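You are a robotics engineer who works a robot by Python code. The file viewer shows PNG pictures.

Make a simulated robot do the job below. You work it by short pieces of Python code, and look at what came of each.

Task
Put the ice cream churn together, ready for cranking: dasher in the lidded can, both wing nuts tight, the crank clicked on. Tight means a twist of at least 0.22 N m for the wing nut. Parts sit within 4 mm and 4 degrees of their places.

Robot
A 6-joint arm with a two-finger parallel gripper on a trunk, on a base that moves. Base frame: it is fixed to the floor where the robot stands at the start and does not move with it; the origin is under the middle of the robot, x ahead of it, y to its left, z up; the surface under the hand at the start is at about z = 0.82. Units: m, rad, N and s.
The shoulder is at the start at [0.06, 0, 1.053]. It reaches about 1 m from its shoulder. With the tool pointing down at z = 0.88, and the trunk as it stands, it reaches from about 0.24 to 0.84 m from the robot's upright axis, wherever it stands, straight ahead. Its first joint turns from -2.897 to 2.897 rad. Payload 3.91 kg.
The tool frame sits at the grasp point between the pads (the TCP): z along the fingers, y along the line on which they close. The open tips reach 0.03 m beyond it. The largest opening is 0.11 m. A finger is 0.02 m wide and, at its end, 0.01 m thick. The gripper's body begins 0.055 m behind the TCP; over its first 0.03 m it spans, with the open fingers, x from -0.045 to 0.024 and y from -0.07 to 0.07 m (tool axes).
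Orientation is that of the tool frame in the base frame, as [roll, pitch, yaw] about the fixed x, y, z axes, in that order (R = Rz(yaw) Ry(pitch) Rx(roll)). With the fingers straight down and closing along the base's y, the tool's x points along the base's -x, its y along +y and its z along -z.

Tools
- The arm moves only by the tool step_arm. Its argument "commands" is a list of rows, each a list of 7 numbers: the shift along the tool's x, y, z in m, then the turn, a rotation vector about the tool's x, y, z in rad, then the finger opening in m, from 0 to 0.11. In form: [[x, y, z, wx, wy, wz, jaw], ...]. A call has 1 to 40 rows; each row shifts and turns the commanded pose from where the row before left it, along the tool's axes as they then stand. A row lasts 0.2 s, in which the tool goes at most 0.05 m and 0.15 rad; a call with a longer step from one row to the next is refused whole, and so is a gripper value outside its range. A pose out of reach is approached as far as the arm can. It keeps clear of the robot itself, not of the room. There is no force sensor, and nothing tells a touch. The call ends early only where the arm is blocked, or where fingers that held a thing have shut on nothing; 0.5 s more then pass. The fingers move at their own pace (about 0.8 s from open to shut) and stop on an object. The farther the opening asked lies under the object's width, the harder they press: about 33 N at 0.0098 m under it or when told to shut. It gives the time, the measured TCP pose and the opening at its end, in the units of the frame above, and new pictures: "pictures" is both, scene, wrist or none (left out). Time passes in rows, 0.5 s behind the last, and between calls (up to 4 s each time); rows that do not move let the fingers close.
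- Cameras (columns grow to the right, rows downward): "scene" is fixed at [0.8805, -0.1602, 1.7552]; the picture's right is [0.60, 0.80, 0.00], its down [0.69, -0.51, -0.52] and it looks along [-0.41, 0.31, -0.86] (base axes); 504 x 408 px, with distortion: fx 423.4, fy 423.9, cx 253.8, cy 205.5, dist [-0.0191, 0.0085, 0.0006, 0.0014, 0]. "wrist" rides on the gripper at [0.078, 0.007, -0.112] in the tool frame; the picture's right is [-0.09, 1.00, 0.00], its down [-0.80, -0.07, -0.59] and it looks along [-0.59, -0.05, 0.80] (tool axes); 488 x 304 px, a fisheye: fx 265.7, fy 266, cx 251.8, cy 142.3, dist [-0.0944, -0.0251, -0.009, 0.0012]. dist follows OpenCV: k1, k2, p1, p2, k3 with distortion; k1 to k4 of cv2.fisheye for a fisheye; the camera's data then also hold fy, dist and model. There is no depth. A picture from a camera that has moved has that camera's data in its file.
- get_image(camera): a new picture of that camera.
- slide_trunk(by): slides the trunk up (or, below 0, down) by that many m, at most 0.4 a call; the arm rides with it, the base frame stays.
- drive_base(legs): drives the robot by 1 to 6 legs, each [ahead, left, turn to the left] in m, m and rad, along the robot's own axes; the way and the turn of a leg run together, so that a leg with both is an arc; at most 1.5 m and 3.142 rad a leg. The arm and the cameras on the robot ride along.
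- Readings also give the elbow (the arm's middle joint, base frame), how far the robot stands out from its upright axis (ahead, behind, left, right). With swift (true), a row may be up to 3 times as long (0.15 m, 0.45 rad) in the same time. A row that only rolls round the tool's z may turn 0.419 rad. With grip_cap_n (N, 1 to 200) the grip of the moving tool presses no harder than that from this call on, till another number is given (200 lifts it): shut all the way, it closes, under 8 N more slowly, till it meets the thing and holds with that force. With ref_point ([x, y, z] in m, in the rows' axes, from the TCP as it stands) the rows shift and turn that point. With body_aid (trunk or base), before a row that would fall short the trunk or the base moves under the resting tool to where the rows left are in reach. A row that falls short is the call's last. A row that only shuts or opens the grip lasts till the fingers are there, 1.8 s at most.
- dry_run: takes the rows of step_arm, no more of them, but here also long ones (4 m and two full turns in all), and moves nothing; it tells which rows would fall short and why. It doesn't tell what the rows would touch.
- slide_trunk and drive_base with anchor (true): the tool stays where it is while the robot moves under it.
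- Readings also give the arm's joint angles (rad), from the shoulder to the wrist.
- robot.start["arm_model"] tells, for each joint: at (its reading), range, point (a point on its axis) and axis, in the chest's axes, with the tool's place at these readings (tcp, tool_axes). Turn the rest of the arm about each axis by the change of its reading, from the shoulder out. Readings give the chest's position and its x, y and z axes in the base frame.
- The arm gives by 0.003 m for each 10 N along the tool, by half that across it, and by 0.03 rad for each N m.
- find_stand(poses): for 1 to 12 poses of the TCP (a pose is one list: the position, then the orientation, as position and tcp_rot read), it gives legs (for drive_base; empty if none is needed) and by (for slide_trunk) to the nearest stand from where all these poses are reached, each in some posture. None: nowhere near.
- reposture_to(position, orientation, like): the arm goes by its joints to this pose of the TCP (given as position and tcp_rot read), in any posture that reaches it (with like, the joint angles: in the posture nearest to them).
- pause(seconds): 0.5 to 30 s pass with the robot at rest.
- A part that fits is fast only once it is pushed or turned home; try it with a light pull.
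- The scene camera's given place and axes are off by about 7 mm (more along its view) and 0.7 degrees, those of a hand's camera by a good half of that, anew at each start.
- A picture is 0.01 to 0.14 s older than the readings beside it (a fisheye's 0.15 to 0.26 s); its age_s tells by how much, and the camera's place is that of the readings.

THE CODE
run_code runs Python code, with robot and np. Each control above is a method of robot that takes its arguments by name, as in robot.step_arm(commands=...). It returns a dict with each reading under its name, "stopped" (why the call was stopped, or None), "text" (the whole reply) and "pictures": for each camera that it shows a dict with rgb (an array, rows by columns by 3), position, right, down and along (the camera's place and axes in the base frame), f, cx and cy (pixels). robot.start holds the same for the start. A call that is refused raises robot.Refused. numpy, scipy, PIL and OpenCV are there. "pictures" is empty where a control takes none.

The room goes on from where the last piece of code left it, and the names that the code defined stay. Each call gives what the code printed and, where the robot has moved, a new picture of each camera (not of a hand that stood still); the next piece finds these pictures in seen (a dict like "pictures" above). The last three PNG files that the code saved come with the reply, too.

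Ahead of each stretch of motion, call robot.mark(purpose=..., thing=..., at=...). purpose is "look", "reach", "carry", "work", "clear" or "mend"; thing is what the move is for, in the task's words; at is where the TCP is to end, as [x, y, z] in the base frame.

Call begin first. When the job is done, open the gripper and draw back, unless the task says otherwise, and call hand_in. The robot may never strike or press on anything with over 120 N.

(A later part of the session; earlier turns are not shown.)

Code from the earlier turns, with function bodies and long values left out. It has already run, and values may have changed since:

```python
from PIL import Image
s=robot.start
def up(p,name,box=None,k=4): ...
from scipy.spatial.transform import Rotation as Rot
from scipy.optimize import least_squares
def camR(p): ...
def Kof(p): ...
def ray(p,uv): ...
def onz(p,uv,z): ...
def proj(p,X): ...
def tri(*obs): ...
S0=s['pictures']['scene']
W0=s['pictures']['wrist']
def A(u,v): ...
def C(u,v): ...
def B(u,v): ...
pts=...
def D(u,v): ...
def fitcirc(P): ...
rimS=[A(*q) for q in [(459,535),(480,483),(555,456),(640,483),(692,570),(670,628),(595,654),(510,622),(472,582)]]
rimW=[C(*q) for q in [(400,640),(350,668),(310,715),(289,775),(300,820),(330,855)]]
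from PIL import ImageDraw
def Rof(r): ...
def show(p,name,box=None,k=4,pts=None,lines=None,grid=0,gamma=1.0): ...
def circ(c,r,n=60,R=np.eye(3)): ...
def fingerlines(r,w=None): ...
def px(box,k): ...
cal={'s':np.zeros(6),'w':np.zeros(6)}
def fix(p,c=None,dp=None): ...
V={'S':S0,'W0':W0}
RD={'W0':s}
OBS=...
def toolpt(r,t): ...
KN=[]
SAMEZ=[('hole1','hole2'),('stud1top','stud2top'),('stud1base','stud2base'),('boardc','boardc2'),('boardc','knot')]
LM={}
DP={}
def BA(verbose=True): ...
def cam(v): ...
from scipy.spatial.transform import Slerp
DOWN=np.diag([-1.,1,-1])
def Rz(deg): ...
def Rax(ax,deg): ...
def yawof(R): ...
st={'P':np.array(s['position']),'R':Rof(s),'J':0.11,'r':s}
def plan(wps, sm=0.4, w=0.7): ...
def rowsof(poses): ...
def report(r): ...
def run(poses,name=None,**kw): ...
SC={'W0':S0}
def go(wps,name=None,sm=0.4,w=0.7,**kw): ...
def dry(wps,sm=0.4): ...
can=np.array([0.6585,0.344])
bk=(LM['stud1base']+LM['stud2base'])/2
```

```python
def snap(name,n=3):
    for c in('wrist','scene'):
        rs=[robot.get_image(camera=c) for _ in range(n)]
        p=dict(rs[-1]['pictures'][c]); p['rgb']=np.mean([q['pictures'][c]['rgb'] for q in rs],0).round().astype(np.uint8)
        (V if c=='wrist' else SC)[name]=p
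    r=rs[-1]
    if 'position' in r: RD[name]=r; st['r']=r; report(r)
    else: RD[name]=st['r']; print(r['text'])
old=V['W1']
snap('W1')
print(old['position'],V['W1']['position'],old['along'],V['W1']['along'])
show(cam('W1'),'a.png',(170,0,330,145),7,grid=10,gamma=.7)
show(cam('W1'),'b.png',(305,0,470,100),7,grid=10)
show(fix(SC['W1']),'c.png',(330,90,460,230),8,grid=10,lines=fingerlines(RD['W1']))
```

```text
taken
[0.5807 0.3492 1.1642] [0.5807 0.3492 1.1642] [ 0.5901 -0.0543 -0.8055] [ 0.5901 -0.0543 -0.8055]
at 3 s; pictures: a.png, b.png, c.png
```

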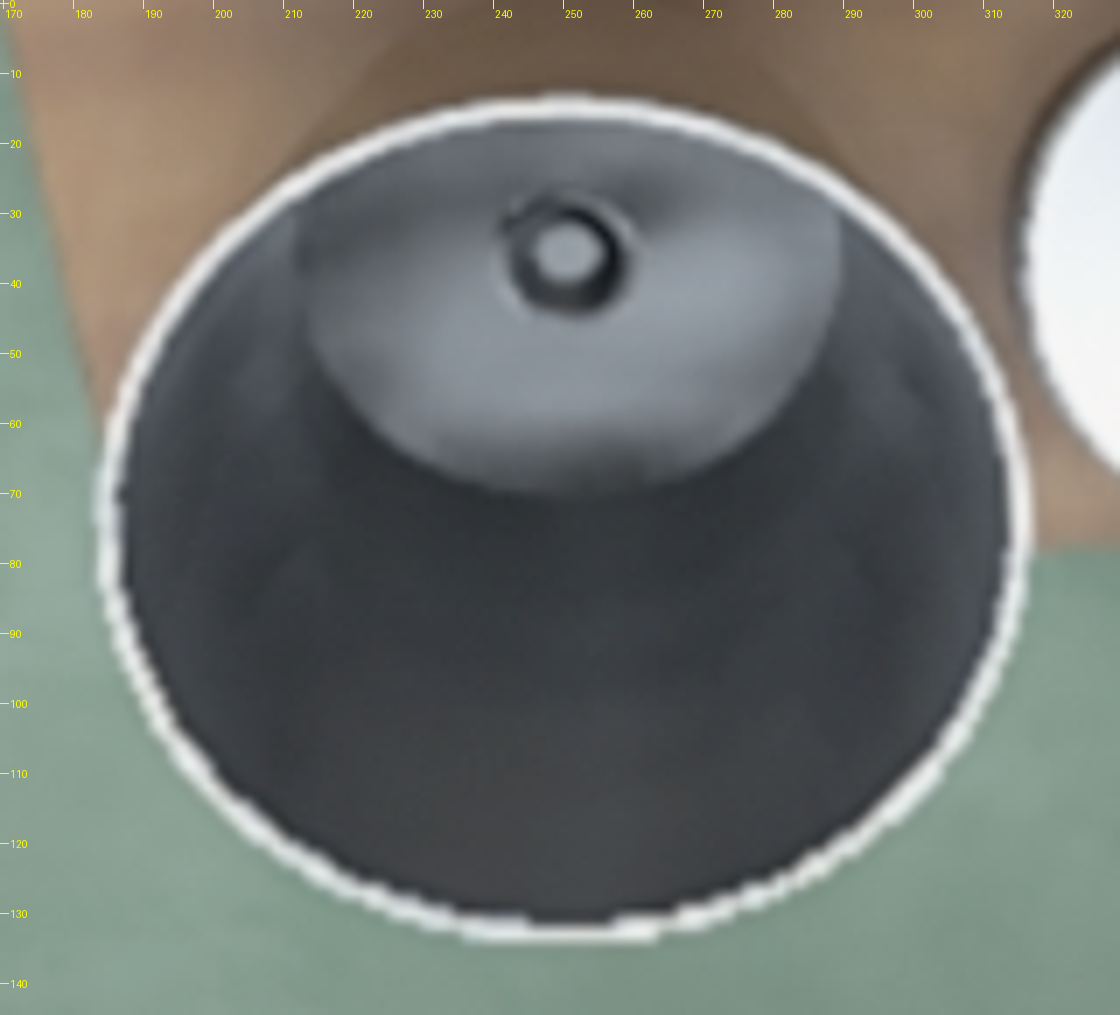

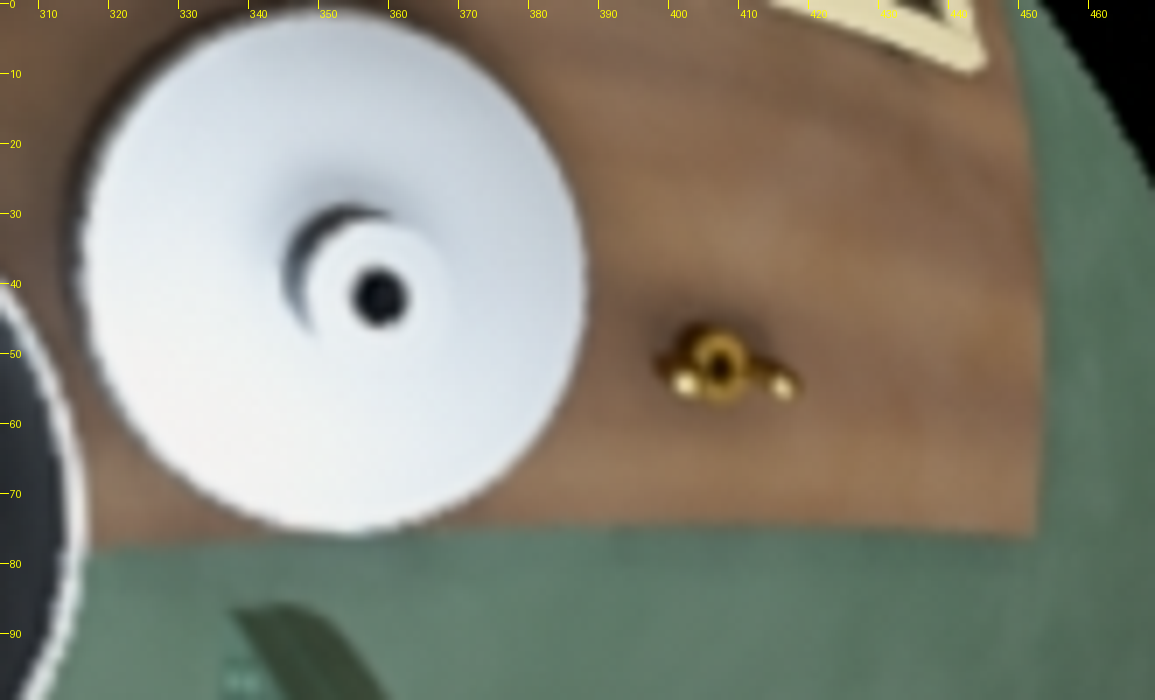

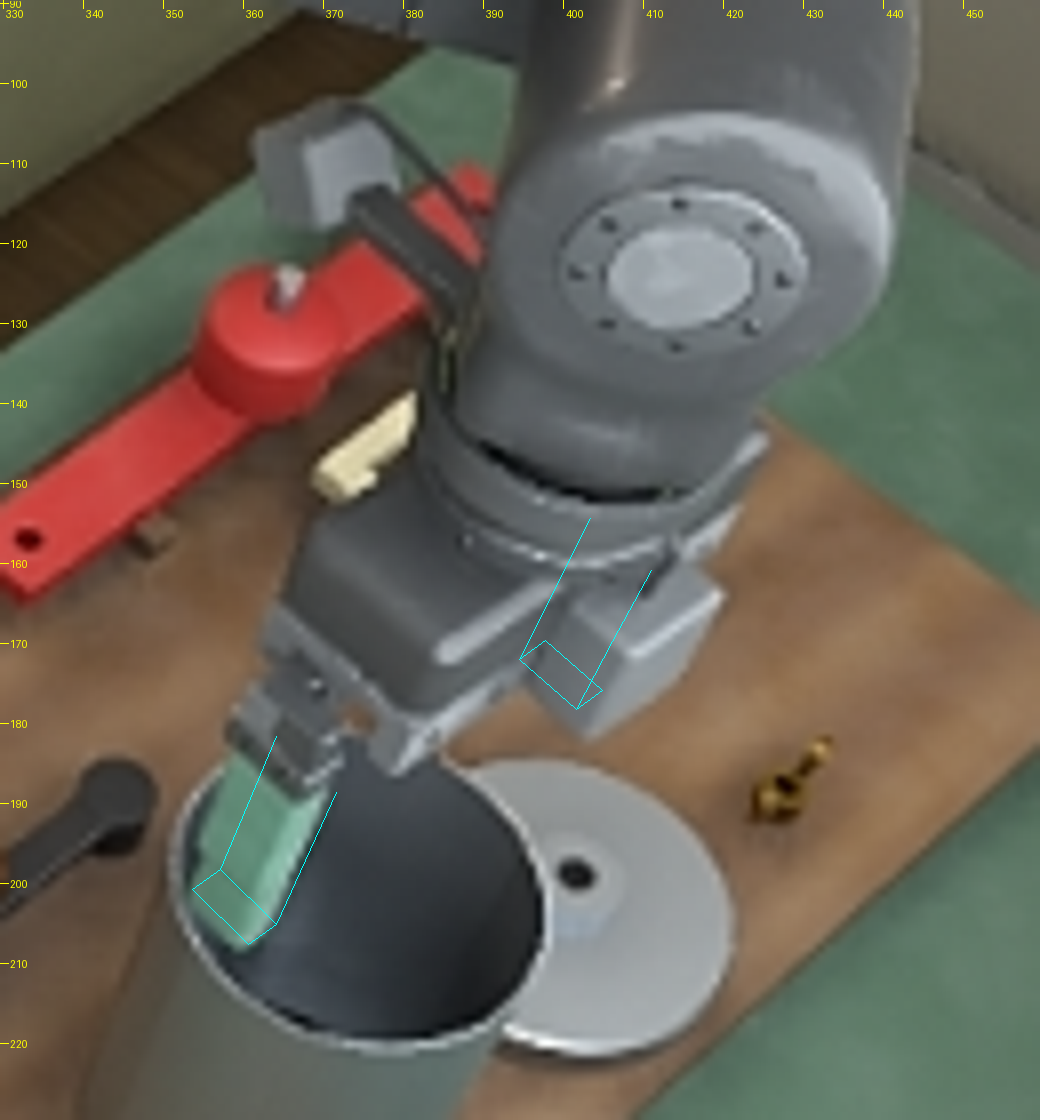

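```python
from scipy.ndimage import map_coordinates, gaussian_filter1d
def edgepts(p,X,mode='ridge',w=4,ch=None,thr=8):
    uv=proj(p,X); t=np.gradient(uv,axis=0); n=np.c_[t[:,1],-t[:,0]]; n/=np.linalg.norm(n,axis=1)[:,None]
    if np.mean(np.sum(n*(uv-uv.mean(0)),1))<0: n=-n
    g=p['rgb'].astype(float)@(np.ones(3)/3 if ch is None else np.array(ch,float)); out=[]
    ss=np.arange(-w,w+.01,.1)
    for a,b in zip(uv,n):
        q=a+ss[:,None]*b
        if q.min()<0 or q[:,0].max()>g.shape[1]-1 or q[:,1].max()>g.shape[0]-1: continue
        v=map_coordinates(g,[q[:,1],q[:,0]],order=1)
        y=gaussian_filter1d(v,7,mode='nearest') if mode=='ridge' else gaussian_filter1d(v,7,order=1,mode='nearest')*10*(1 if mode=='up' else -1)
        i=y.argmax()
        if 2<i<len(ss)-3 and (y[i]-y.min() if mode=='ridge' else y[i])>thr: out.append(q[i])
    return np.array(out)
def arc(c,r,a0,a1,n=30):
    t=np.radians(np.linspace(a0,a1,n)); return np.array(c)+np.c_[r*np.cos(t),r*np.sin(t),0*t]
CO=[] # circle observations (name, view, uvs, sigma)
CI={'canrim':np.array([.6595,.343,.977,.05]),'canfloor':np.array([.6595,.343,.83,.049])}
CO.append(('canrim','W1',edgepts(cam('W1'),arc((.6595,.343,.977),.05,0,350,36)),.7))
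CO.append(('canrim','W0',edgepts(cam('W0'),arc((.6585,.344,.977),.05,200,310,12),w=2.5),.7))
CO.append(('canrim','S',edgepts(cam('S'),arc((.6585,.344,.977),.05,0,345,24),w=2.5),.7))
CO.append(('canfloor','W1',edgepts(cam('W1'),arc((.6595,.343,.83),.049,-75,75,14),'down',thr=2),1.0))
COAX=[('canrim','canfloor')]
def BA(verbose=True):
    names=sorted({o[0] for o in OBS}); names=[n for n in names if sum(o[0]==n for o in OBS)>1]
    ix={n:i for i,n in enumerate(names)}; cn=list(CI)
    X0=np.array([tri(*[(fix(V[o[1]]),o[2]) for o in OBS if o[0]==n])[0] for n in names])
    wv=[v for v in V if v!='S' and any(o[1]==v for o in OBS+CO)]
    grp={v:[o for o in OBS if o[1]==v and o[0] in ix] for v in ['S']+wv}
    n1=12+6*len(wv); n0=n1+4*len(cn)
    def f(x,det=False):
        X=x[n0:].reshape(-1,3); Cc=dict(zip(cn,x[n1:n0].reshape(-1,4))); r=[];dd=[]
        for v,g in grp.items():
            c=x[:6] if v=='S' else x[6:12]
            dp=None if v=='S' else x[12+6*wv.index(v):18+6*wv.index(v)]
            p=fix(V[v],c,dp)
            if g:
                e=np.atleast_2d(proj(p,X[[ix[o[0]] for o in g]]))-np.array([o[2] for o in g])
                r.append((e/np.array([o[3] for o in g])[:,None]).ravel()); dd+=[(o[0],v,q) for o,q in zip(g,e)]
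            for n,vv,uv,sg in CO:
                if vv!=v: continue
                c_=Cc[n]; Q=onz(p,uv,c_[2]); a=np.arctan2(Q[:,1]-c_[1],Q[:,0]-c_[0])
                on=lambda a:proj(p,c_[:3]+c_[3]*np.c_[np.cos(a),np.sin(a),0*a])
                u0=on(a); t=on(a+.01)-on(a-.01); t/=np.linalg.norm(t,axis=1)[:,None]
                e=(u0-uv)[:,0]*t[:,1]-(u0-uv)[:,1]*t[:,0]; r.append(e/sg); dd.append((n,v,np.array([2*np.sqrt(np.mean(e**2))])))
        for v in sorted({k[0] for k in KN}):
            g=[k for k in KN if k[0]==v]
            e=np.atleast_2d(proj(fix(V[v],x[:6] if v=='S' else x[6:12]),[k[1] for k in g]))-np.array([k[2] for k in g])
            r.append((e/np.array([k[3] for k in g])[:,None]).ravel()); dd+=[('known',v,q) for q in e]
        if det: return dd
        G=lambda n: Cc[n][:3] if n in Cc else X[ix[n]]
        r.append([(G(a)[2]-G(b)[2])/.0005 for a,b in SAMEZ])
        r.append([(np.linalg.norm(G('hole1')-G('hole2'))-np.linalg.norm(G('stud1base')-G('stud2base')))/.0005])
        for a,b in COAX+[('stud1top','stud1base'),('stud2top','stud2base')]: r.append((G(a)[:2]-G(b)[:2])/.0003)
        r.append(x[:6]/np.array([.005,.005,.008,.008,.008,.008])); r.append(x[6:12]/np.array([.003,.003,.004,.005,.005,.005]))
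        r.append((x[12:n1].reshape(-1,6)/np.array([.0006]*3+[.0015]*3)).ravel())
        return np.concatenate(r)
    x0=np.r_[cal['s'],cal['w'],np.concatenate([DP.get(v,np.zeros(6)) for v in wv]),np.concatenate([CI[n] for n in cn]),X0.ravel()]
    o=least_squares(f,x0,x_scale=1e-3,loss='soft_l1',f_scale=1.5,max_nfev=25,ftol=1e-5)
    x=o.x; cal['s']=x[:6];cal['w']=x[6:12]
    sd=np.sqrt(np.diag(np.linalg.inv(o.jac.T@o.jac)))
    for i,v in enumerate(wv): DP[v]=x[12+6*i:18+6*i]
    for n in names: LM[n]=x[n0:].reshape(-1,3)[ix[n]]
    print('cal',cal,'\nsd',sd[:12],'cost',o.cost,len(o.fun))
    for i,n in enumerate(cn): CI[n]=x[n1+4*i:n1+4*i+4]; print(n,CI[n],sd[n1+4*i:n1+4*i+4])
    if verbose:
        for n in names:
            if not n.startswith('_') and (verbose is True or any(n.startswith(q) for q in verbose)): print(n,LM[n],sd[n0:].reshape(-1,3)[ix[n]])
    print('DP',{v:np.round(DP[v]*1000,1) for v in wv})
    print('big:',[(a,b,np.round(q,1)) for a,b,q in f(x,True) if np.abs(q).max()>1.2])
b_=px((305,0),7); c_=px((330,90),8)
OBS+=[('lidhole','W1',b_(380,297),.3),('nut2','W1',b_(720,367),.5),('boardc2','W1',b_(1034,538),.6)]
KN+=[('S',toolpt(RD['W1'],(-.01,-.065,.03)),c_(243,951),1.0),('S',toolpt(RD['W1'],(-.01,-.055,.03)),c_(270,930),1.0)]
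BA()
a_=px((170,0),7)
print('socket',onz(cam('W1'),a_(567,253),.83),[onz(cam('W1'),a_(*q),.838) for q in [(508,262),(628,262),(567,318),(567,203)]],[onz(cam('W1'),a_(*q),.83) for q in [(537,253),(597,253)]])
```

```text
cal {'s': array([-0.0022,  0.0029,  0.0095,  0.0009,  0.0174,  0.005 ]), 'w': array([ 0.0025, -0.0001,  0.0022, -0.009 ,  0.0023, -0.0058])} 
sd [0.0029 0.0031 0.0035 0.0037 0.0034 0.0032 0.0006 0.0008 0.0007 0.0045 0.0028 0.0028] cost 25.950390994681776 237
canrim [0.6599 0.3432 0.9784 0.0502] [0.0008 0.0007 0.0012 0.0003]
canfloor [0.6599 0.343  0.8292 0.0507] [0.0009 0.0008 0.0087 0.0024]
boardc [0.7364 0.2539 0.83  ] [0.0016 0.0013 0.0026]
boardc2 [0.7086 0.7068 0.8299] [0.0019 0.0031 0.0027]
dbot [0.5344 0.6644 0.8526] [0.0018 0.0037 0.0037]
dtop [0.547  0.4763 0.8507] [0.0014 0.0024 0.0033]
hole1 [0.4607 0.4357 0.8516] [0.0014 0.0021 0.0031]
hole2 [0.4471 0.6647 0.8516] [0.0018 0.0027 0.0031]
hub [0.5515 0.3906 0.8509] [0.0013 0.0018 0.0031]
knob [0.5558 0.312  0.8967] [0.0021 0.0024 0.0049]
knot [0.4734 0.3564 0.83  ] [0.0014 0.0015 0.0027]
lidhole [0.6631 0.4774 0.8604] [0.0013 0.0017 0.0029]
nut1 [0.4787 0.2826 0.8371] [0.0013 0.0013 0.0033]
nut2 [0.6758 0.5718 0.8403] [0.0022 0.0043 0.0059]
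p1a [0.5835 0.1186 1.0079] [0.0019 0.0017 0.0028]
p1b [0.6134 0.1136 1.0104] [0.0011 0.001  0.0016]
p2a [ 0.5369 -0.133   1.0102] [0.0022 0.0026 0.003 ]
p2b [ 0.5669 -0.1389  1.0134] [0.0022 0.0026 0.003 ]
spig [0.4537 0.5487 0.8984] [0.0015 0.0033 0.0035]
stud1base [0.597  0.1018 1.0091] [0.001  0.0009 0.0015]
stud1top [0.597  0.1019 1.0359] [0.001  0.0009 0.0014]
stud2base [ 0.5556 -0.1239  1.0091] [0.0015 0.0017 0.0015]
stud2top [ 0.5556 -0.1238  1.0357] [0.0015 0.0017 0.0014]
wboard [0.7788 0.1733 0.8812] [0.0025 0.0022 0.0042]
DP {'W0': array([ 0.1,  0.2,  0.3, -0.1, -0.7,  0.1]), 'W1': array([-0.2,  0.2,  0.1,  0.2,  0.1,  0.5])}
big: [('canfloor', 'W1', array([2.8]))]
socket [0.6613 0.3425 0.83  ] [array([0.6602, 0.3321, 0.838 ]), array([0.662 , 0.3534, 0.838 ]), array([0.6721, 0.3416, 0.838 ]), array([0.6498, 0.3435, 0.838 ])] [array([0.6609, 0.337 , 0.83  ]), array([0.6618, 0.3479, 0.83  ])]
at 3 s; pictures: none, as the robot has not moved
```

```python
CO[:]=[c for c in CO if c[0]!='canfloor']; del CI['canfloor']; COAX[:]=[]
can=np.array([.6605,.3433])
robot.mark(purpose='reach',thing='can',at=[can[0],can[1],.967])
ps=plan([((*can,1.025),None,.11,.1),((*can,.967),None,.11,.08)])
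ps+=[(ps[-1][0],ps[-1][1],.09)]
r=run(ps,'W2')
show(cam('W2'),'a.png',k=2.5,lines=[circ(CI['canrim'][:3],.0502)])
```

```text
t 5.3 stopped None pos [0.6596, 0.3434, 0.9688] err mm [-0.9  0.1  1.8] rot err deg [-0.15  0.29  0.03] jaw 0.1028 q [-0.614, 1.052, 0.0, 0.761, 0.0, 1.33, 0.614]
at 5 s; pictures: scene, wrist, a.png
```

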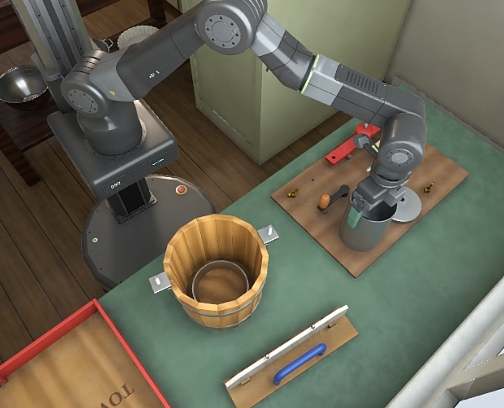

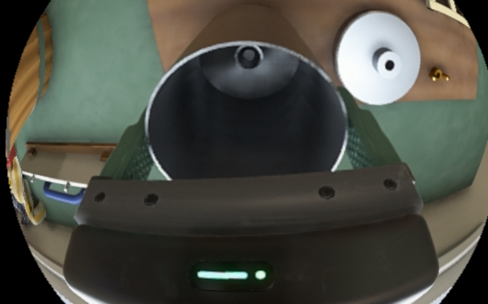

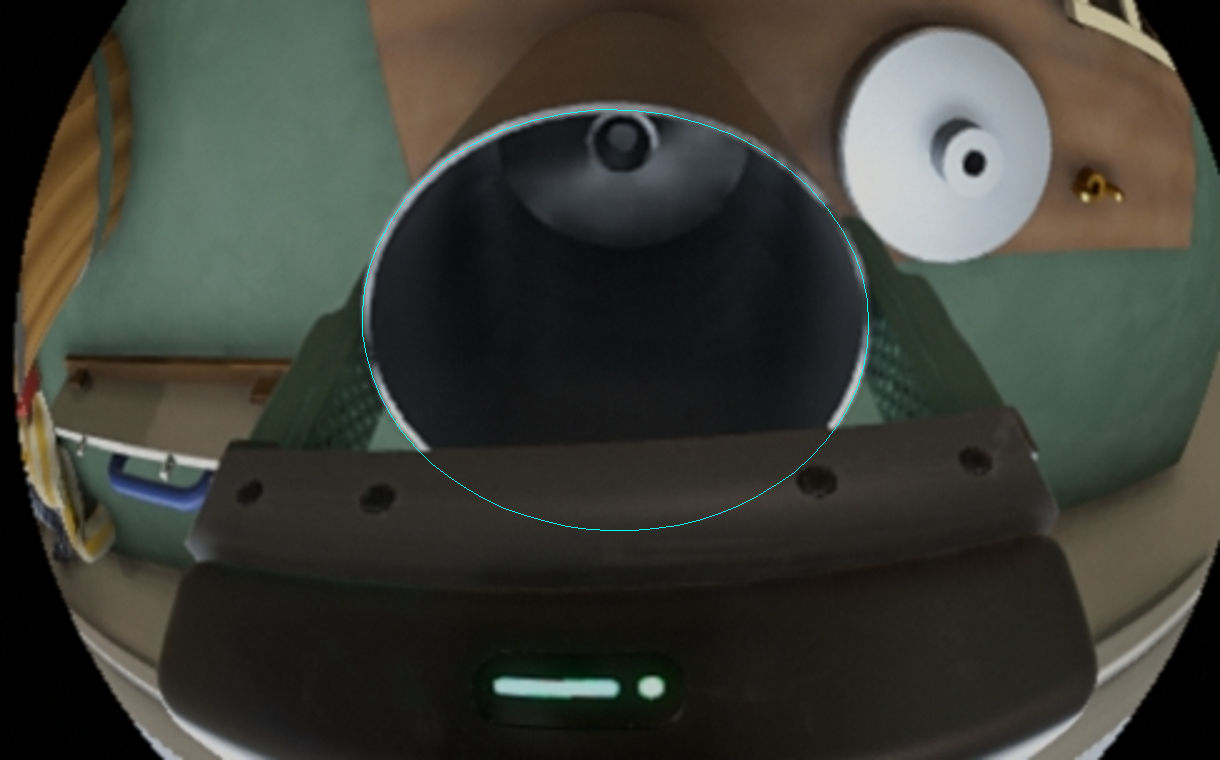

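```python
snap('W2')
bk=(LM['stud1base']+LM['stud2base'])/2
robot.mark(purpose='carry',thing='can',at=[bk[0],bk[1],1.17])
r=go([((*can,1.03),None,None,.12),((.635,.27,1.2),None,None,.2),((.62,.2,1.205),None,None,.2),((bk[0],bk[1],1.205),None,None,.18),((bk[0],bk[1],1.17),None,None,.08)],'W3')
snap('W3')
show(cam('W3'),'a.png',k=2.5,pts=[LM[k] for k in ('stud1base','stud2base','stud1top','stud2top')])
show(cam('W2'),'b.png',(325,0,488,115),7,grid=10)
show(fix(SC['W3']),'c.png',(130,130,300,340),5,grid=10)
```

```text
taken
t 7.3 stopped stopped in row 8: the held thing left the tool; the commanded pose is now the measured one pos [0.6412, 0.2842, 1.1641] err mm [ 64.9 295.2  -5.9] rot err deg [-0.02 -0.    0.03] jaw 0.09 q [-0.555, 0.808, 0.0, 0.668, 0.0, 1.663, 0.553]
time_s: 7.3
position: [0.6412, 0.2842, 1.1641]
tcp_rot: [3.142, 0.0, -3.141]
gripper_width: 0.09
joint angles: [-0.555, 0.808, 0.0, 0.668, 0.0, 1.663, 0.553]
elbow: [0.2965, 0.1477, 1.3852]
joints allow a turn about the tool's z of: [2.443, -3.491]
trunk travel left (down, up): [-0.468, 0.072]
robot x, y, heading: [0.0042, -0.0016, 0.003]
stands out: [0.69, 0.28, 0.387, 0.28]
chest position: [0.0015, 0.0023, 1.053]
chest axes: [[1.0, 0.0, -0.0017], [0.0, 1.0, -0.0013], [0.0017, 0.0013, 1.0]]
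stopped in row 8: the held thing left the tool; the commanded pose is now the measured one
taken
at 7 s; pictures: scene, wrist, a.png, b.png, c.png
```

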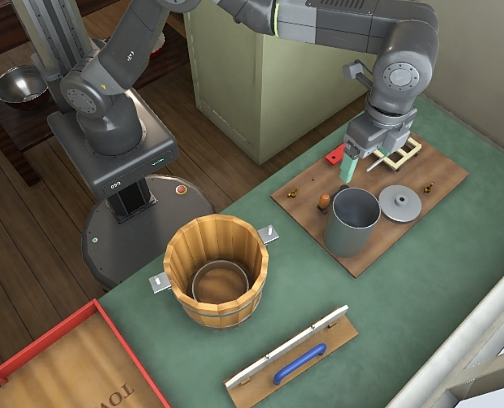

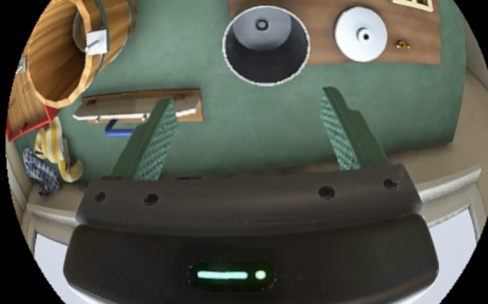

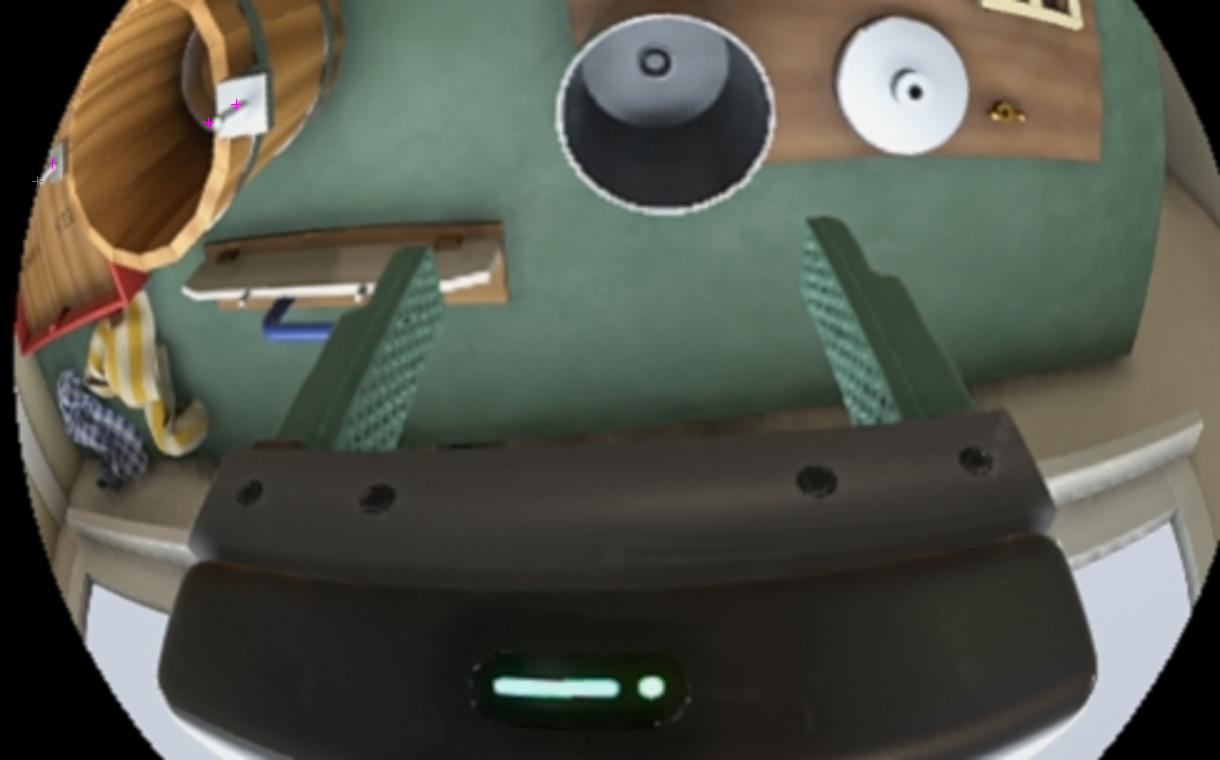

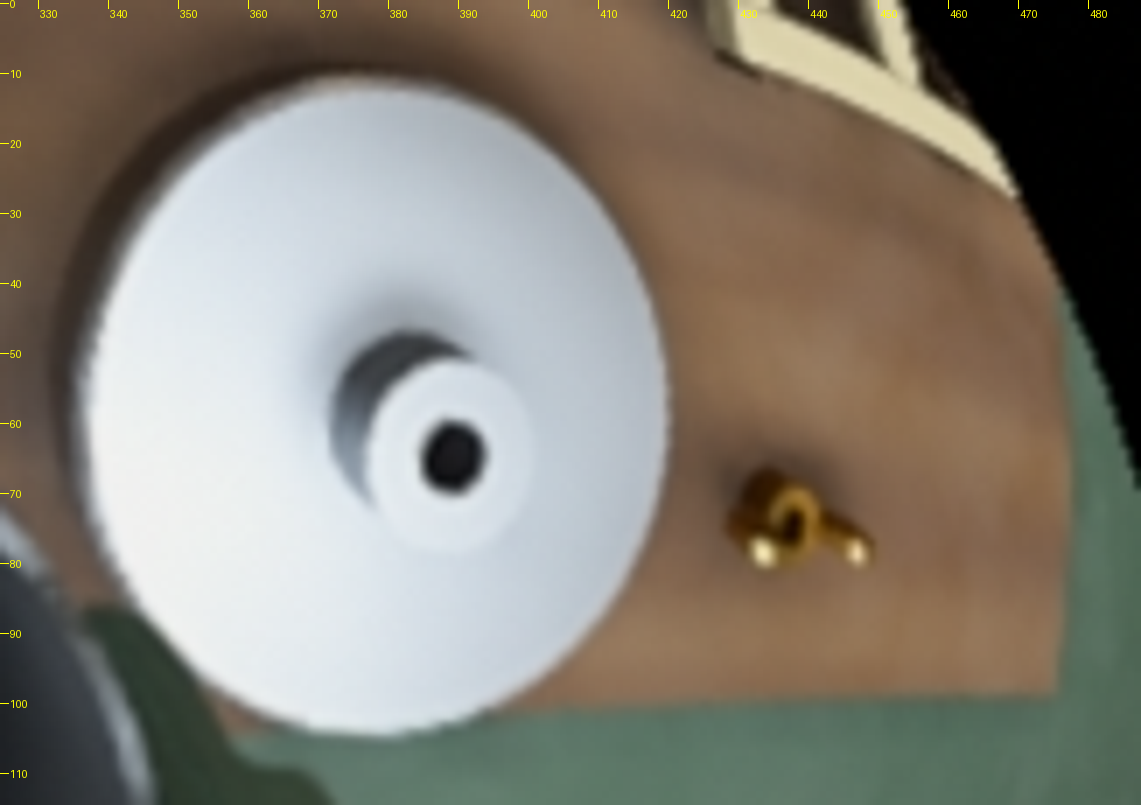

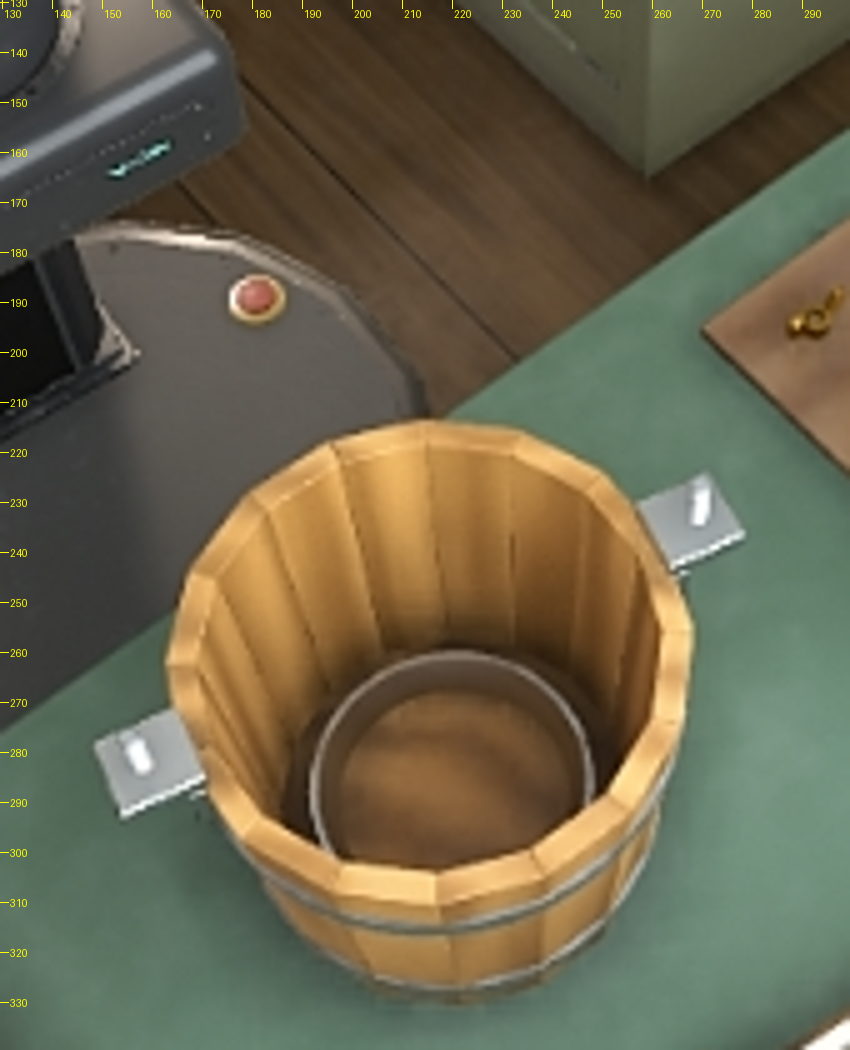

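```python
snap('W3')
p=cam('W3')
Q=onz(p,np.array([(559,115),(665,15),(773,115),(668,212),(590,185),(745,45)])/2.5,.978); c0=fitcirc(Q); print(c0)
e3=edgepts(p,arc((*c0[0],.978),c0[1],0,350,36))
ps_=fix(SC['W3']); es=edgepts(ps_,arc((*c0[0],.978),.0502,0,345,24),w=3)
for z in (.975,.978,.981,.985): print(z,fitcirc(onz(p,e3,z)),fitcirc(onz(ps_,es,z)))
print('socket',onz(p,(655/2.5-.3,61/2.5-.3),.832))
e2=edgepts(cam('W2'),arc(CI['canrim'][:3],.0502,70,290,30),w=5)
for z in (.975,.978,.981): print('W2',z,fitcirc(onz(cam('W2'),e2,z)))
print('socket W2',onz(cam('W2'),(622/2.5-.3,136/2.5-.3),.832))
show(ps_,'a.png',(260,90,480,290),5)
show(p,'b.png',(200,0,460,110),4.5)
show(cam('W2'),'c.png',(70,20,430,220),3.5)
print(RD['W2']['text'])
```

```text
taken
(array([0.6501, 0.3032]), np.float64(0.04995013322338572), np.float64(0.0003966923552327153))
0.975 (array([0.651 , 0.3027]), np.float64(0.050021929725188756), np.float64(0.0002548473997856646)) (array([0.6478, 0.3026]), np.float64(0.050859022854609054), np.float64(0.0019718919647761612))
0.978 (array([0.6501, 0.3026]), np.float64(0.049517404644809124), np.float64(0.00025227698905647285)) (array([0.6487, 0.3008]), np.float64(0.050661028628670175), np.float64(0.001964215387420128))
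0.981 (array([0.6493, 0.3025]), np.float64(0.04901287956443511), np.float64(0.0002497065783272827)) (array([0.6496, 0.299 ]), np.float64(0.050463034402730374), np.float64(0.001956538810064077))
0.985 (array([0.6481, 0.3024]), np.float64(0.04834017945726742), np.float64(0.0002462793640216961)) (array([0.6508, 0.2966]), np.float64(0.050199042101490045), np.float64(0.001946303373589359))
socket [0.6507 0.3022 0.832 ]
W2 0.975 (array([0.6614, 0.343 ]), np.float64(0.05097485020890514), np.float64(0.0003932421199254527))
W2 0.978 (array([0.6591, 0.3433]), np.float64(0.049494828920208955), np.float64(0.00038182459330751895))
W2 0.981 (array([0.6569, 0.3436]), np.float64(0.04801480763151016), np.float64(0.0003704070666896038))
socket W2 [0.6606 0.3424 0.832 ]
time_s: 5.3
position: [0.6596, 0.3434, 0.9688]
tcp_rot: [-3.139, -0.005, -3.141]
gripper_width: 0.1028
joint angles: [-0.614, 1.052, 0.0, 0.761, 0.0, 1.33, 0.614]
elbow: [0.3443, 0.2012, 1.3088]
joints allow a turn about the tool's z of: [2.269, -3.491]
trunk travel left (down, up): [-0.468, 0.072]
robot x, y, heading: [0.0042, -0.0016, 0.003]
stands out: [0.71, 0.28, 0.449, 0.28]
chest position: [0.0015, 0.0024, 1.0531]
chest axes: [[1.0, 0.0, -0.0016], [0.0, 1.0, -0.0014], [0.0016, 0.0014, 1.0]]
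at 7 s; pictures: a.png, b.png, c.png
```

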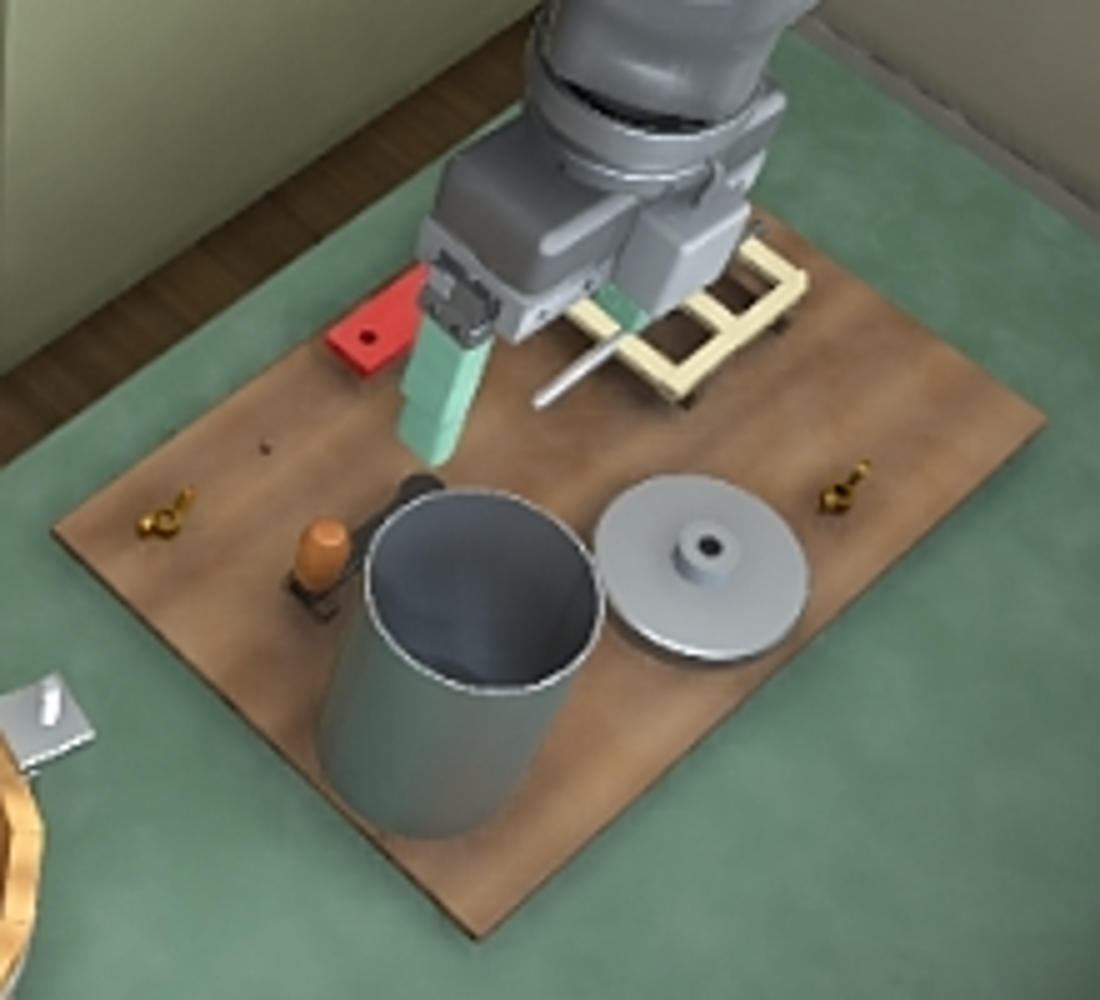

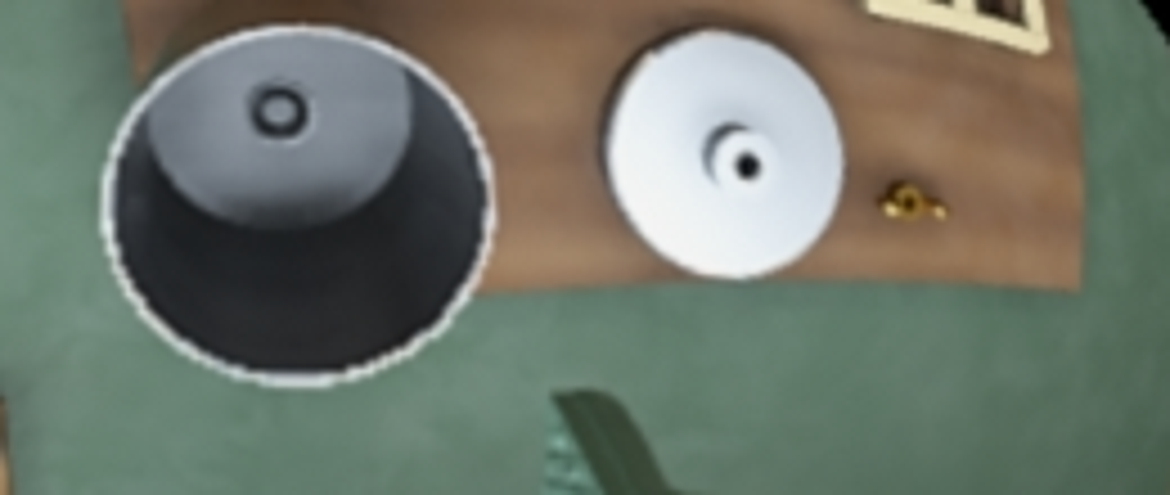

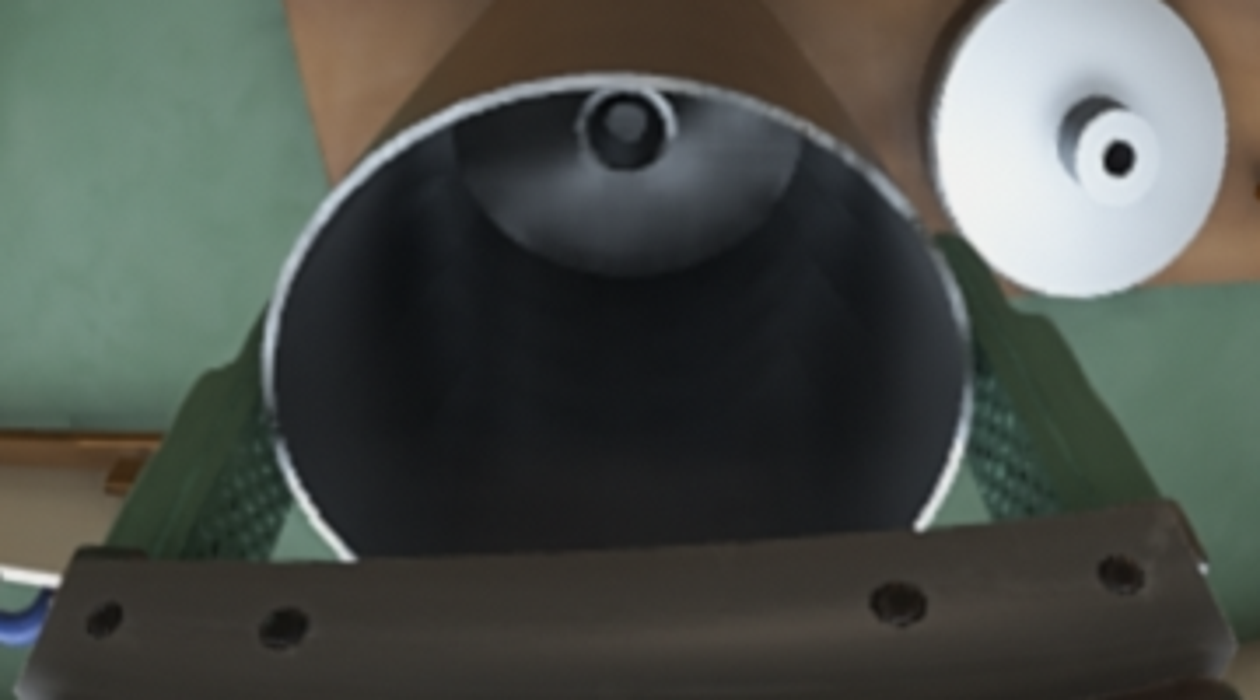

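```python
o2=RD['W2']['pictures']['wrist']
print(o2['age_s'],V['W2']['age_s'],o2['position'],V['W2']['position'])
i1=show(fix(o2),'a.png',(300,70,440,220),4,lines=fingerlines(RD['W2'])); i2=show(cam('W2'),'a.png',(300,70,440,220),4,lines=fingerlines(RD['W2'])); i3=show(cam('W1'),'a.png',(300,70,440,220),4,lines=fingerlines(RD['W1']))
Image.fromarray(np.hstack([np.array(i) for i in(i1,i2,i3)])).save('a.png')
b_=px((325,0),7); c_=px((200,0),4.5)
OBS+=[('lidhole','W2',b_(453,456),.3),('nut2','W2',b_(794,524),.6),('boardc2','W2',b_(1056,694),.8),('lidhole','W3',c_(746,165),.4),('nut2','W3',c_(908,203),.6),('boardc2','W3',c_(1080,290),.6)]
KN+=[('S',toolpt(RD['W3'],(-.01,-.055,.03)),A(433,467),1.0),('S',toolpt(RD['W3'],(.01,-.055,.03)),A(397,436),1.0)]
CI['can2']=np.array([.651,.3025,.977,.05]); CO+=[('can2','W3',e3,.7),('can2','S',edgepts(ps_,arc((.649,.301,.978),.0502,0,345,24),w=2),.7)]; SAMEZ.append(('can2','canrim'))
show(cam('W3'),'b.png',(0,0,140,120),8,grid=10)
BA()
```

```text
0.205 0.205 [0.5816 0.3511 1.0802] [0.5816 0.3511 1.0802]
cal {'s': array([ 0.0013,  0.0019,  0.0064, -0.0009,  0.014 ,  0.0027]), 'w': array([ 0.0026,  0.0003,  0.0022, -0.0067,  0.002 , -0.0088])} 
sd [0.0027 0.0028 0.0033 0.0034 0.0032 0.0031 0.0006 0.0006 0.0007 0.0036 0.0029 0.0029] cost 30.8090462156927 307
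canrim [0.6601 0.3443 0.9773 0.0504] [0.0007 0.0008 0.0012 0.0003]
can2 [0.6491 0.3017 0.977  0.0498] [0.0007 0.0007 0.0012 0.0003]
boardc [0.7372 0.255  0.8278] [0.0015 0.0013 0.0024]
boardc2 [0.7077 0.7089 0.8278] [0.0017 0.0031 0.0024]
dbot [0.5332 0.666  0.8506] [0.0017 0.0038 0.0036]
dtop [0.5465 0.4776 0.8488] [0.0013 0.0024 0.0033]
hole1 [0.46   0.4366 0.8496] [0.0013 0.0021 0.003 ]
hole2 [0.4457 0.6663 0.8496] [0.0017 0.0027 0.003 ]
hub [0.5512 0.3916 0.849 ] [0.0012 0.0018 0.0031]
knob [0.5558 0.3127 0.8953] [0.002  0.0024 0.0049]
knot [0.4729 0.3571 0.8279] [0.0013 0.0015 0.0024]
lidhole [0.6626 0.4789 0.8588] [0.0011 0.0017 0.0027]
nut1 [0.4785 0.283  0.8353] [0.0012 0.0014 0.0033]
nut2 [0.6752 0.5737 0.838 ] [0.0018 0.0035 0.0043]
p1a [0.5842 0.1189 1.0073] [0.0019 0.0017 0.0028]
p1b [0.6141 0.1141 1.0098] [0.0011 0.0009 0.0015]
p2a [ 0.5383 -0.1336  1.0098] [0.0022 0.0025 0.003 ]
p2b [ 0.5684 -0.1394  1.013 ] [0.0022 0.0025 0.003 ]
spig [0.4527 0.5498 0.8968] [0.0014 0.0033 0.0035]
stud1base [0.5977 0.1022 1.0086] [0.0009 0.0009 0.0014]
stud1top [0.5977 0.1023 1.0355] [0.0009 0.0009 0.0014]
stud2base [ 0.557  -0.1243  1.0086] [0.0014 0.0016 0.0015]
stud2top [ 0.557  -0.1243  1.0353] [0.0014 0.0016 0.0014]
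wboard [0.78   0.1744 0.8795] [0.0025 0.0021 0.0041]
DP {'W0': array([ 0.3,  0.5,  0.3,  0.5, -1.2,  0.7]), 'W1': array([-0.2,  1.4, -0.1,  0.2,  0.3,  0.8]), 'W2': array([ 0.2, -0.6, -0.2, -0.9, -0.2, -0.5]), 'W3': array([-0.7, -0.5,  0.3, -0. ,  0.7, -0.2])}
big: [('known', 'S', array([1.4, 0.4]))]
at 7 s; pictures: a.png, b.png
```

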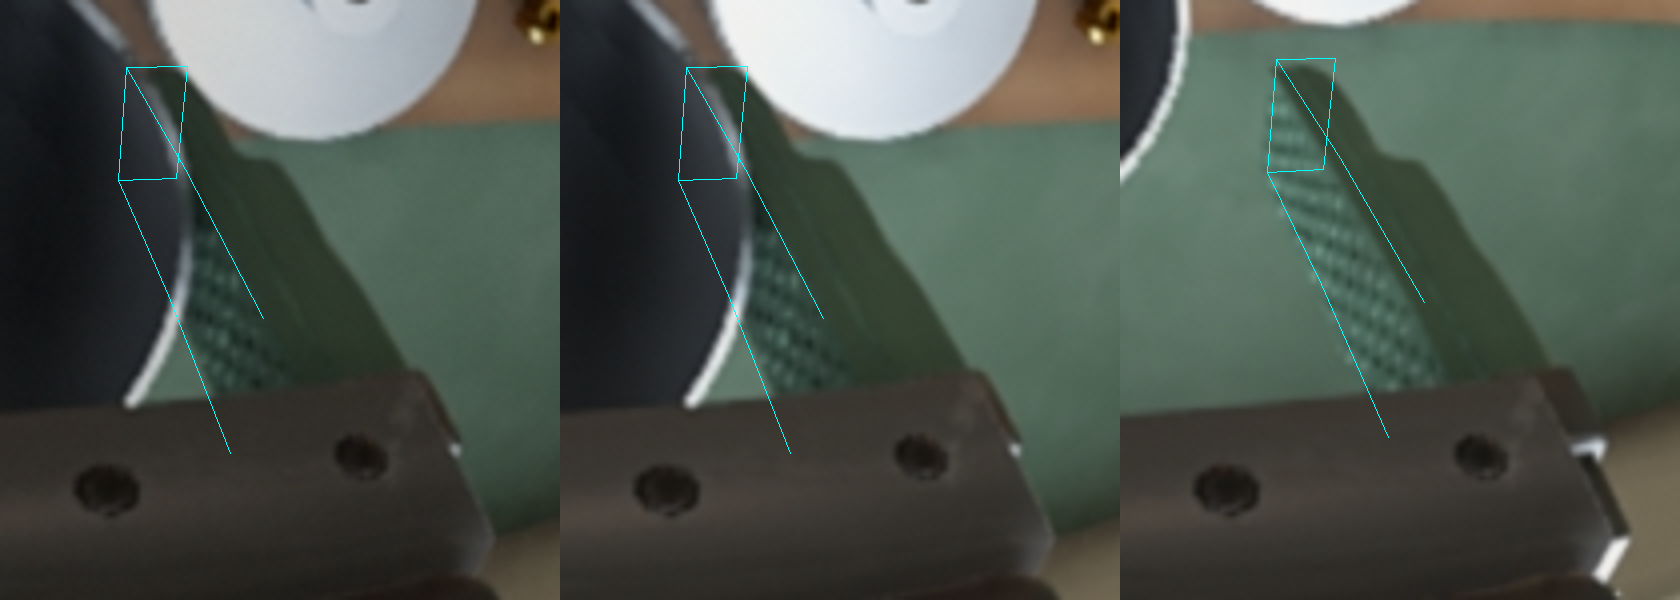

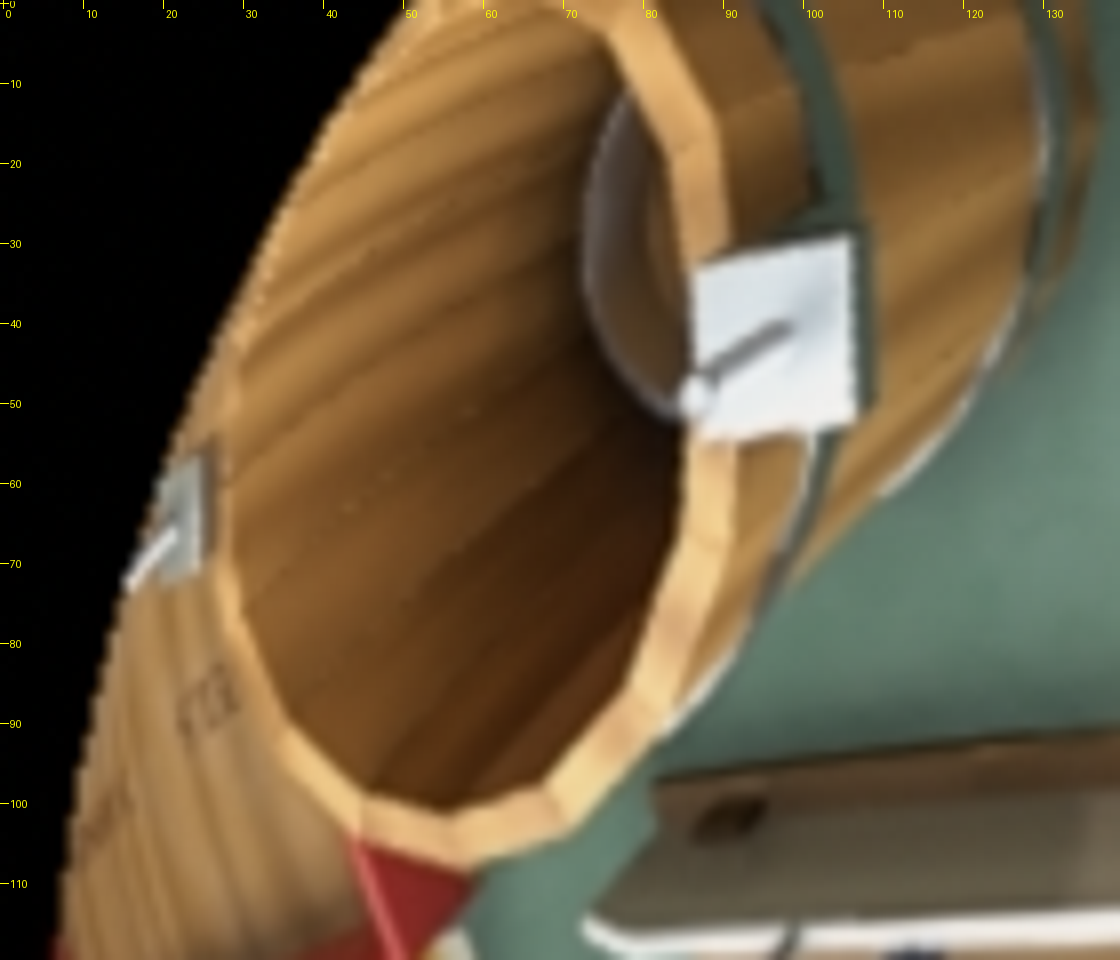

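```python
def rowsof(poses):
    p,r=st['P'],st['R'];rows=[]
    for P,R,J in poses:
        rows.append([float(round(x,7))+0. for x in np.r_[r.T@(P-p),Rot.from_matrix(r.T@R).as_rotvec(),min(max(J,0),0.11)]]);p,r=P,R
    return rows
def hold(ps,J=None,n=1):
    l=ps[-1] if ps else (st['P'],st['R'],st['J'])
    return ps+[(l[0],l[1],l[2] if J is None else J)]*n
st['J']=.09
can=np.array([.6500,.3020])
robot.mark(purpose='mend',thing='can',at=[can[0],can[1],.953])
r=go([((*can,1.09),DOWN,.11,.15),((*can,1.025),DOWN,.11,.12)],'W4')
e4=edgepts(cam('W4'),arc((*can,.977),.05,0,350,36),w=5)
for z in (.975,.977,.979): print(z,fitcirc(onz(cam('W4'),e4,z)))
c4=fitcirc(onz(cam('W4'),e4,.977))[0]; d=c4-np.array(r['position'][:2]); print('offset',d)
if np.abs(d).max()<.004 and r['gripper_width']>.109:
    can=can+d*.7
    r=run(hold(plan([((*can,.953),None,.11,.09)]),0.0,1))
    r=run(hold([],0.0,4),'W5')
```

```text
t 9.2 stopped None pos [0.6492, 0.3003, 1.0231] err mm [-0.8 -1.7 -1.9] rot err deg [-0.09  0.11  0.03] jaw 0.1098 q [-0.571, 0.925, 0.0, 0.846, 0.0, 1.372, 0.571]
0.975 (array([0.6482, 0.3014]), np.float64(0.04997319276997346), np.float64(0.00010833866824721282))
0.977 (array([0.6473, 0.3015]), np.float64(0.049348853538432366), np.float64(0.00010698514094326266))
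0.979 (array([0.6463, 0.3016]), np.float64(0.04872451430688749), np.float64(0.00010563161363930973))
offset [-0.0019  0.0012]
t 12.1 stopped None pos [0.6478, 0.3011, 0.9511] err mm [-0.9 -1.7 -1.9] rot err deg [-0.09 -0.    0.03] jaw 0.1005 q [-0.572, 0.997, 0.0, 0.923, 0.0, 1.222, 0.574]
t 13.0 stopped None pos [0.6478, 0.3011, 0.9511] err mm [-0.9 -1.7 -1.9] rot err deg [-0.09 -0.    0.03] jaw 0.1005 q [-0.572, 0.997, 0.0, 0.923, 0.0, 1.222, 0.572]
at 13 s; pictures: scene, wrist
```

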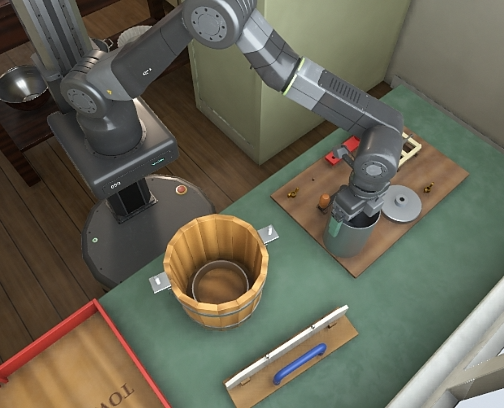

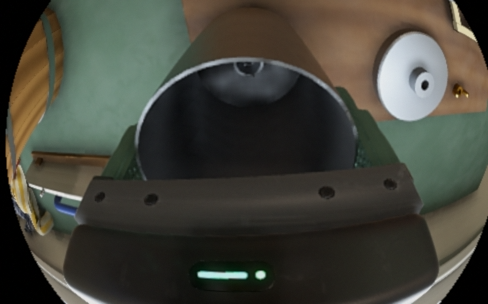

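```python
def sync(rot=True):
    st['P']=np.array(st['r']['position'])
    if rot: st['R']=Rof(st['r'])
def tolocal(v):
    p=dict(fix(V[v])); r=RD[v]; R=Rof(r); F=DOWN@R.T
    p['position']=F@(p['position']-np.array(r['position']))
    for k in('right','down','along'): p[k]=F@p[k]
    return p
def rimlocal(v,z0=.025):
    p=tolocal(v); e=edgepts(p,arc((0,0,z0),.05,85,275,30),w=6)
    o=least_squares(lambda x:np.linalg.norm(onz(p,e,x[2])[:,:2]-x[:2],axis=1)-.05,[0,0,z0],loss='soft_l1',f_scale=.0003)
    return o.x
sync()
robot.mark(purpose='carry',thing='can',at=list(st['P']+[0,0,.015]))
r=run(hold(plan([(st['P']+[0,0,.015],DOWN,None,.04)]),None,2),'W6')
print(rimlocal('W5'),rimlocal('W6'))
b_=px((0,0),8)
OBS+=[('stud1top','W3',b_(695,398),.6),('stud1base','W3',b_(775,335),.8),('p1a','W3',b_(854,232),.8),('p1b','W3',b_(858,421),.6)]
print(proj(cam('W3'),[LM[k] for k in('stud1top','stud1base','p1a','p1b')]),[o[2] for o in OBS[-4:]])
```

```text
t 14.3 stopped None pos [0.6469, 0.3018, 0.9661] err mm [-0.9  0.7 -0. ] rot err deg [-0.09  0.11  0.03] jaw 0.1005 q [-0.572, 0.977, 0.0, 0.915, 0.0, 1.25, 0.572]
[0.0019 0.0003 0.0262] [ 0.0014 -0.0011  0.0263]
[[ 84.8031  49.2915]
 [ 95.9111  41.9847]
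 [104.6676  28.0823]
 [104.8412  51.6743]] [(86.4375, 49.3125), (96.4375, 41.4375), (106.3125, 28.5625), (106.8125, 52.1875)]
at 14 s; pictures: scene, wrist
```

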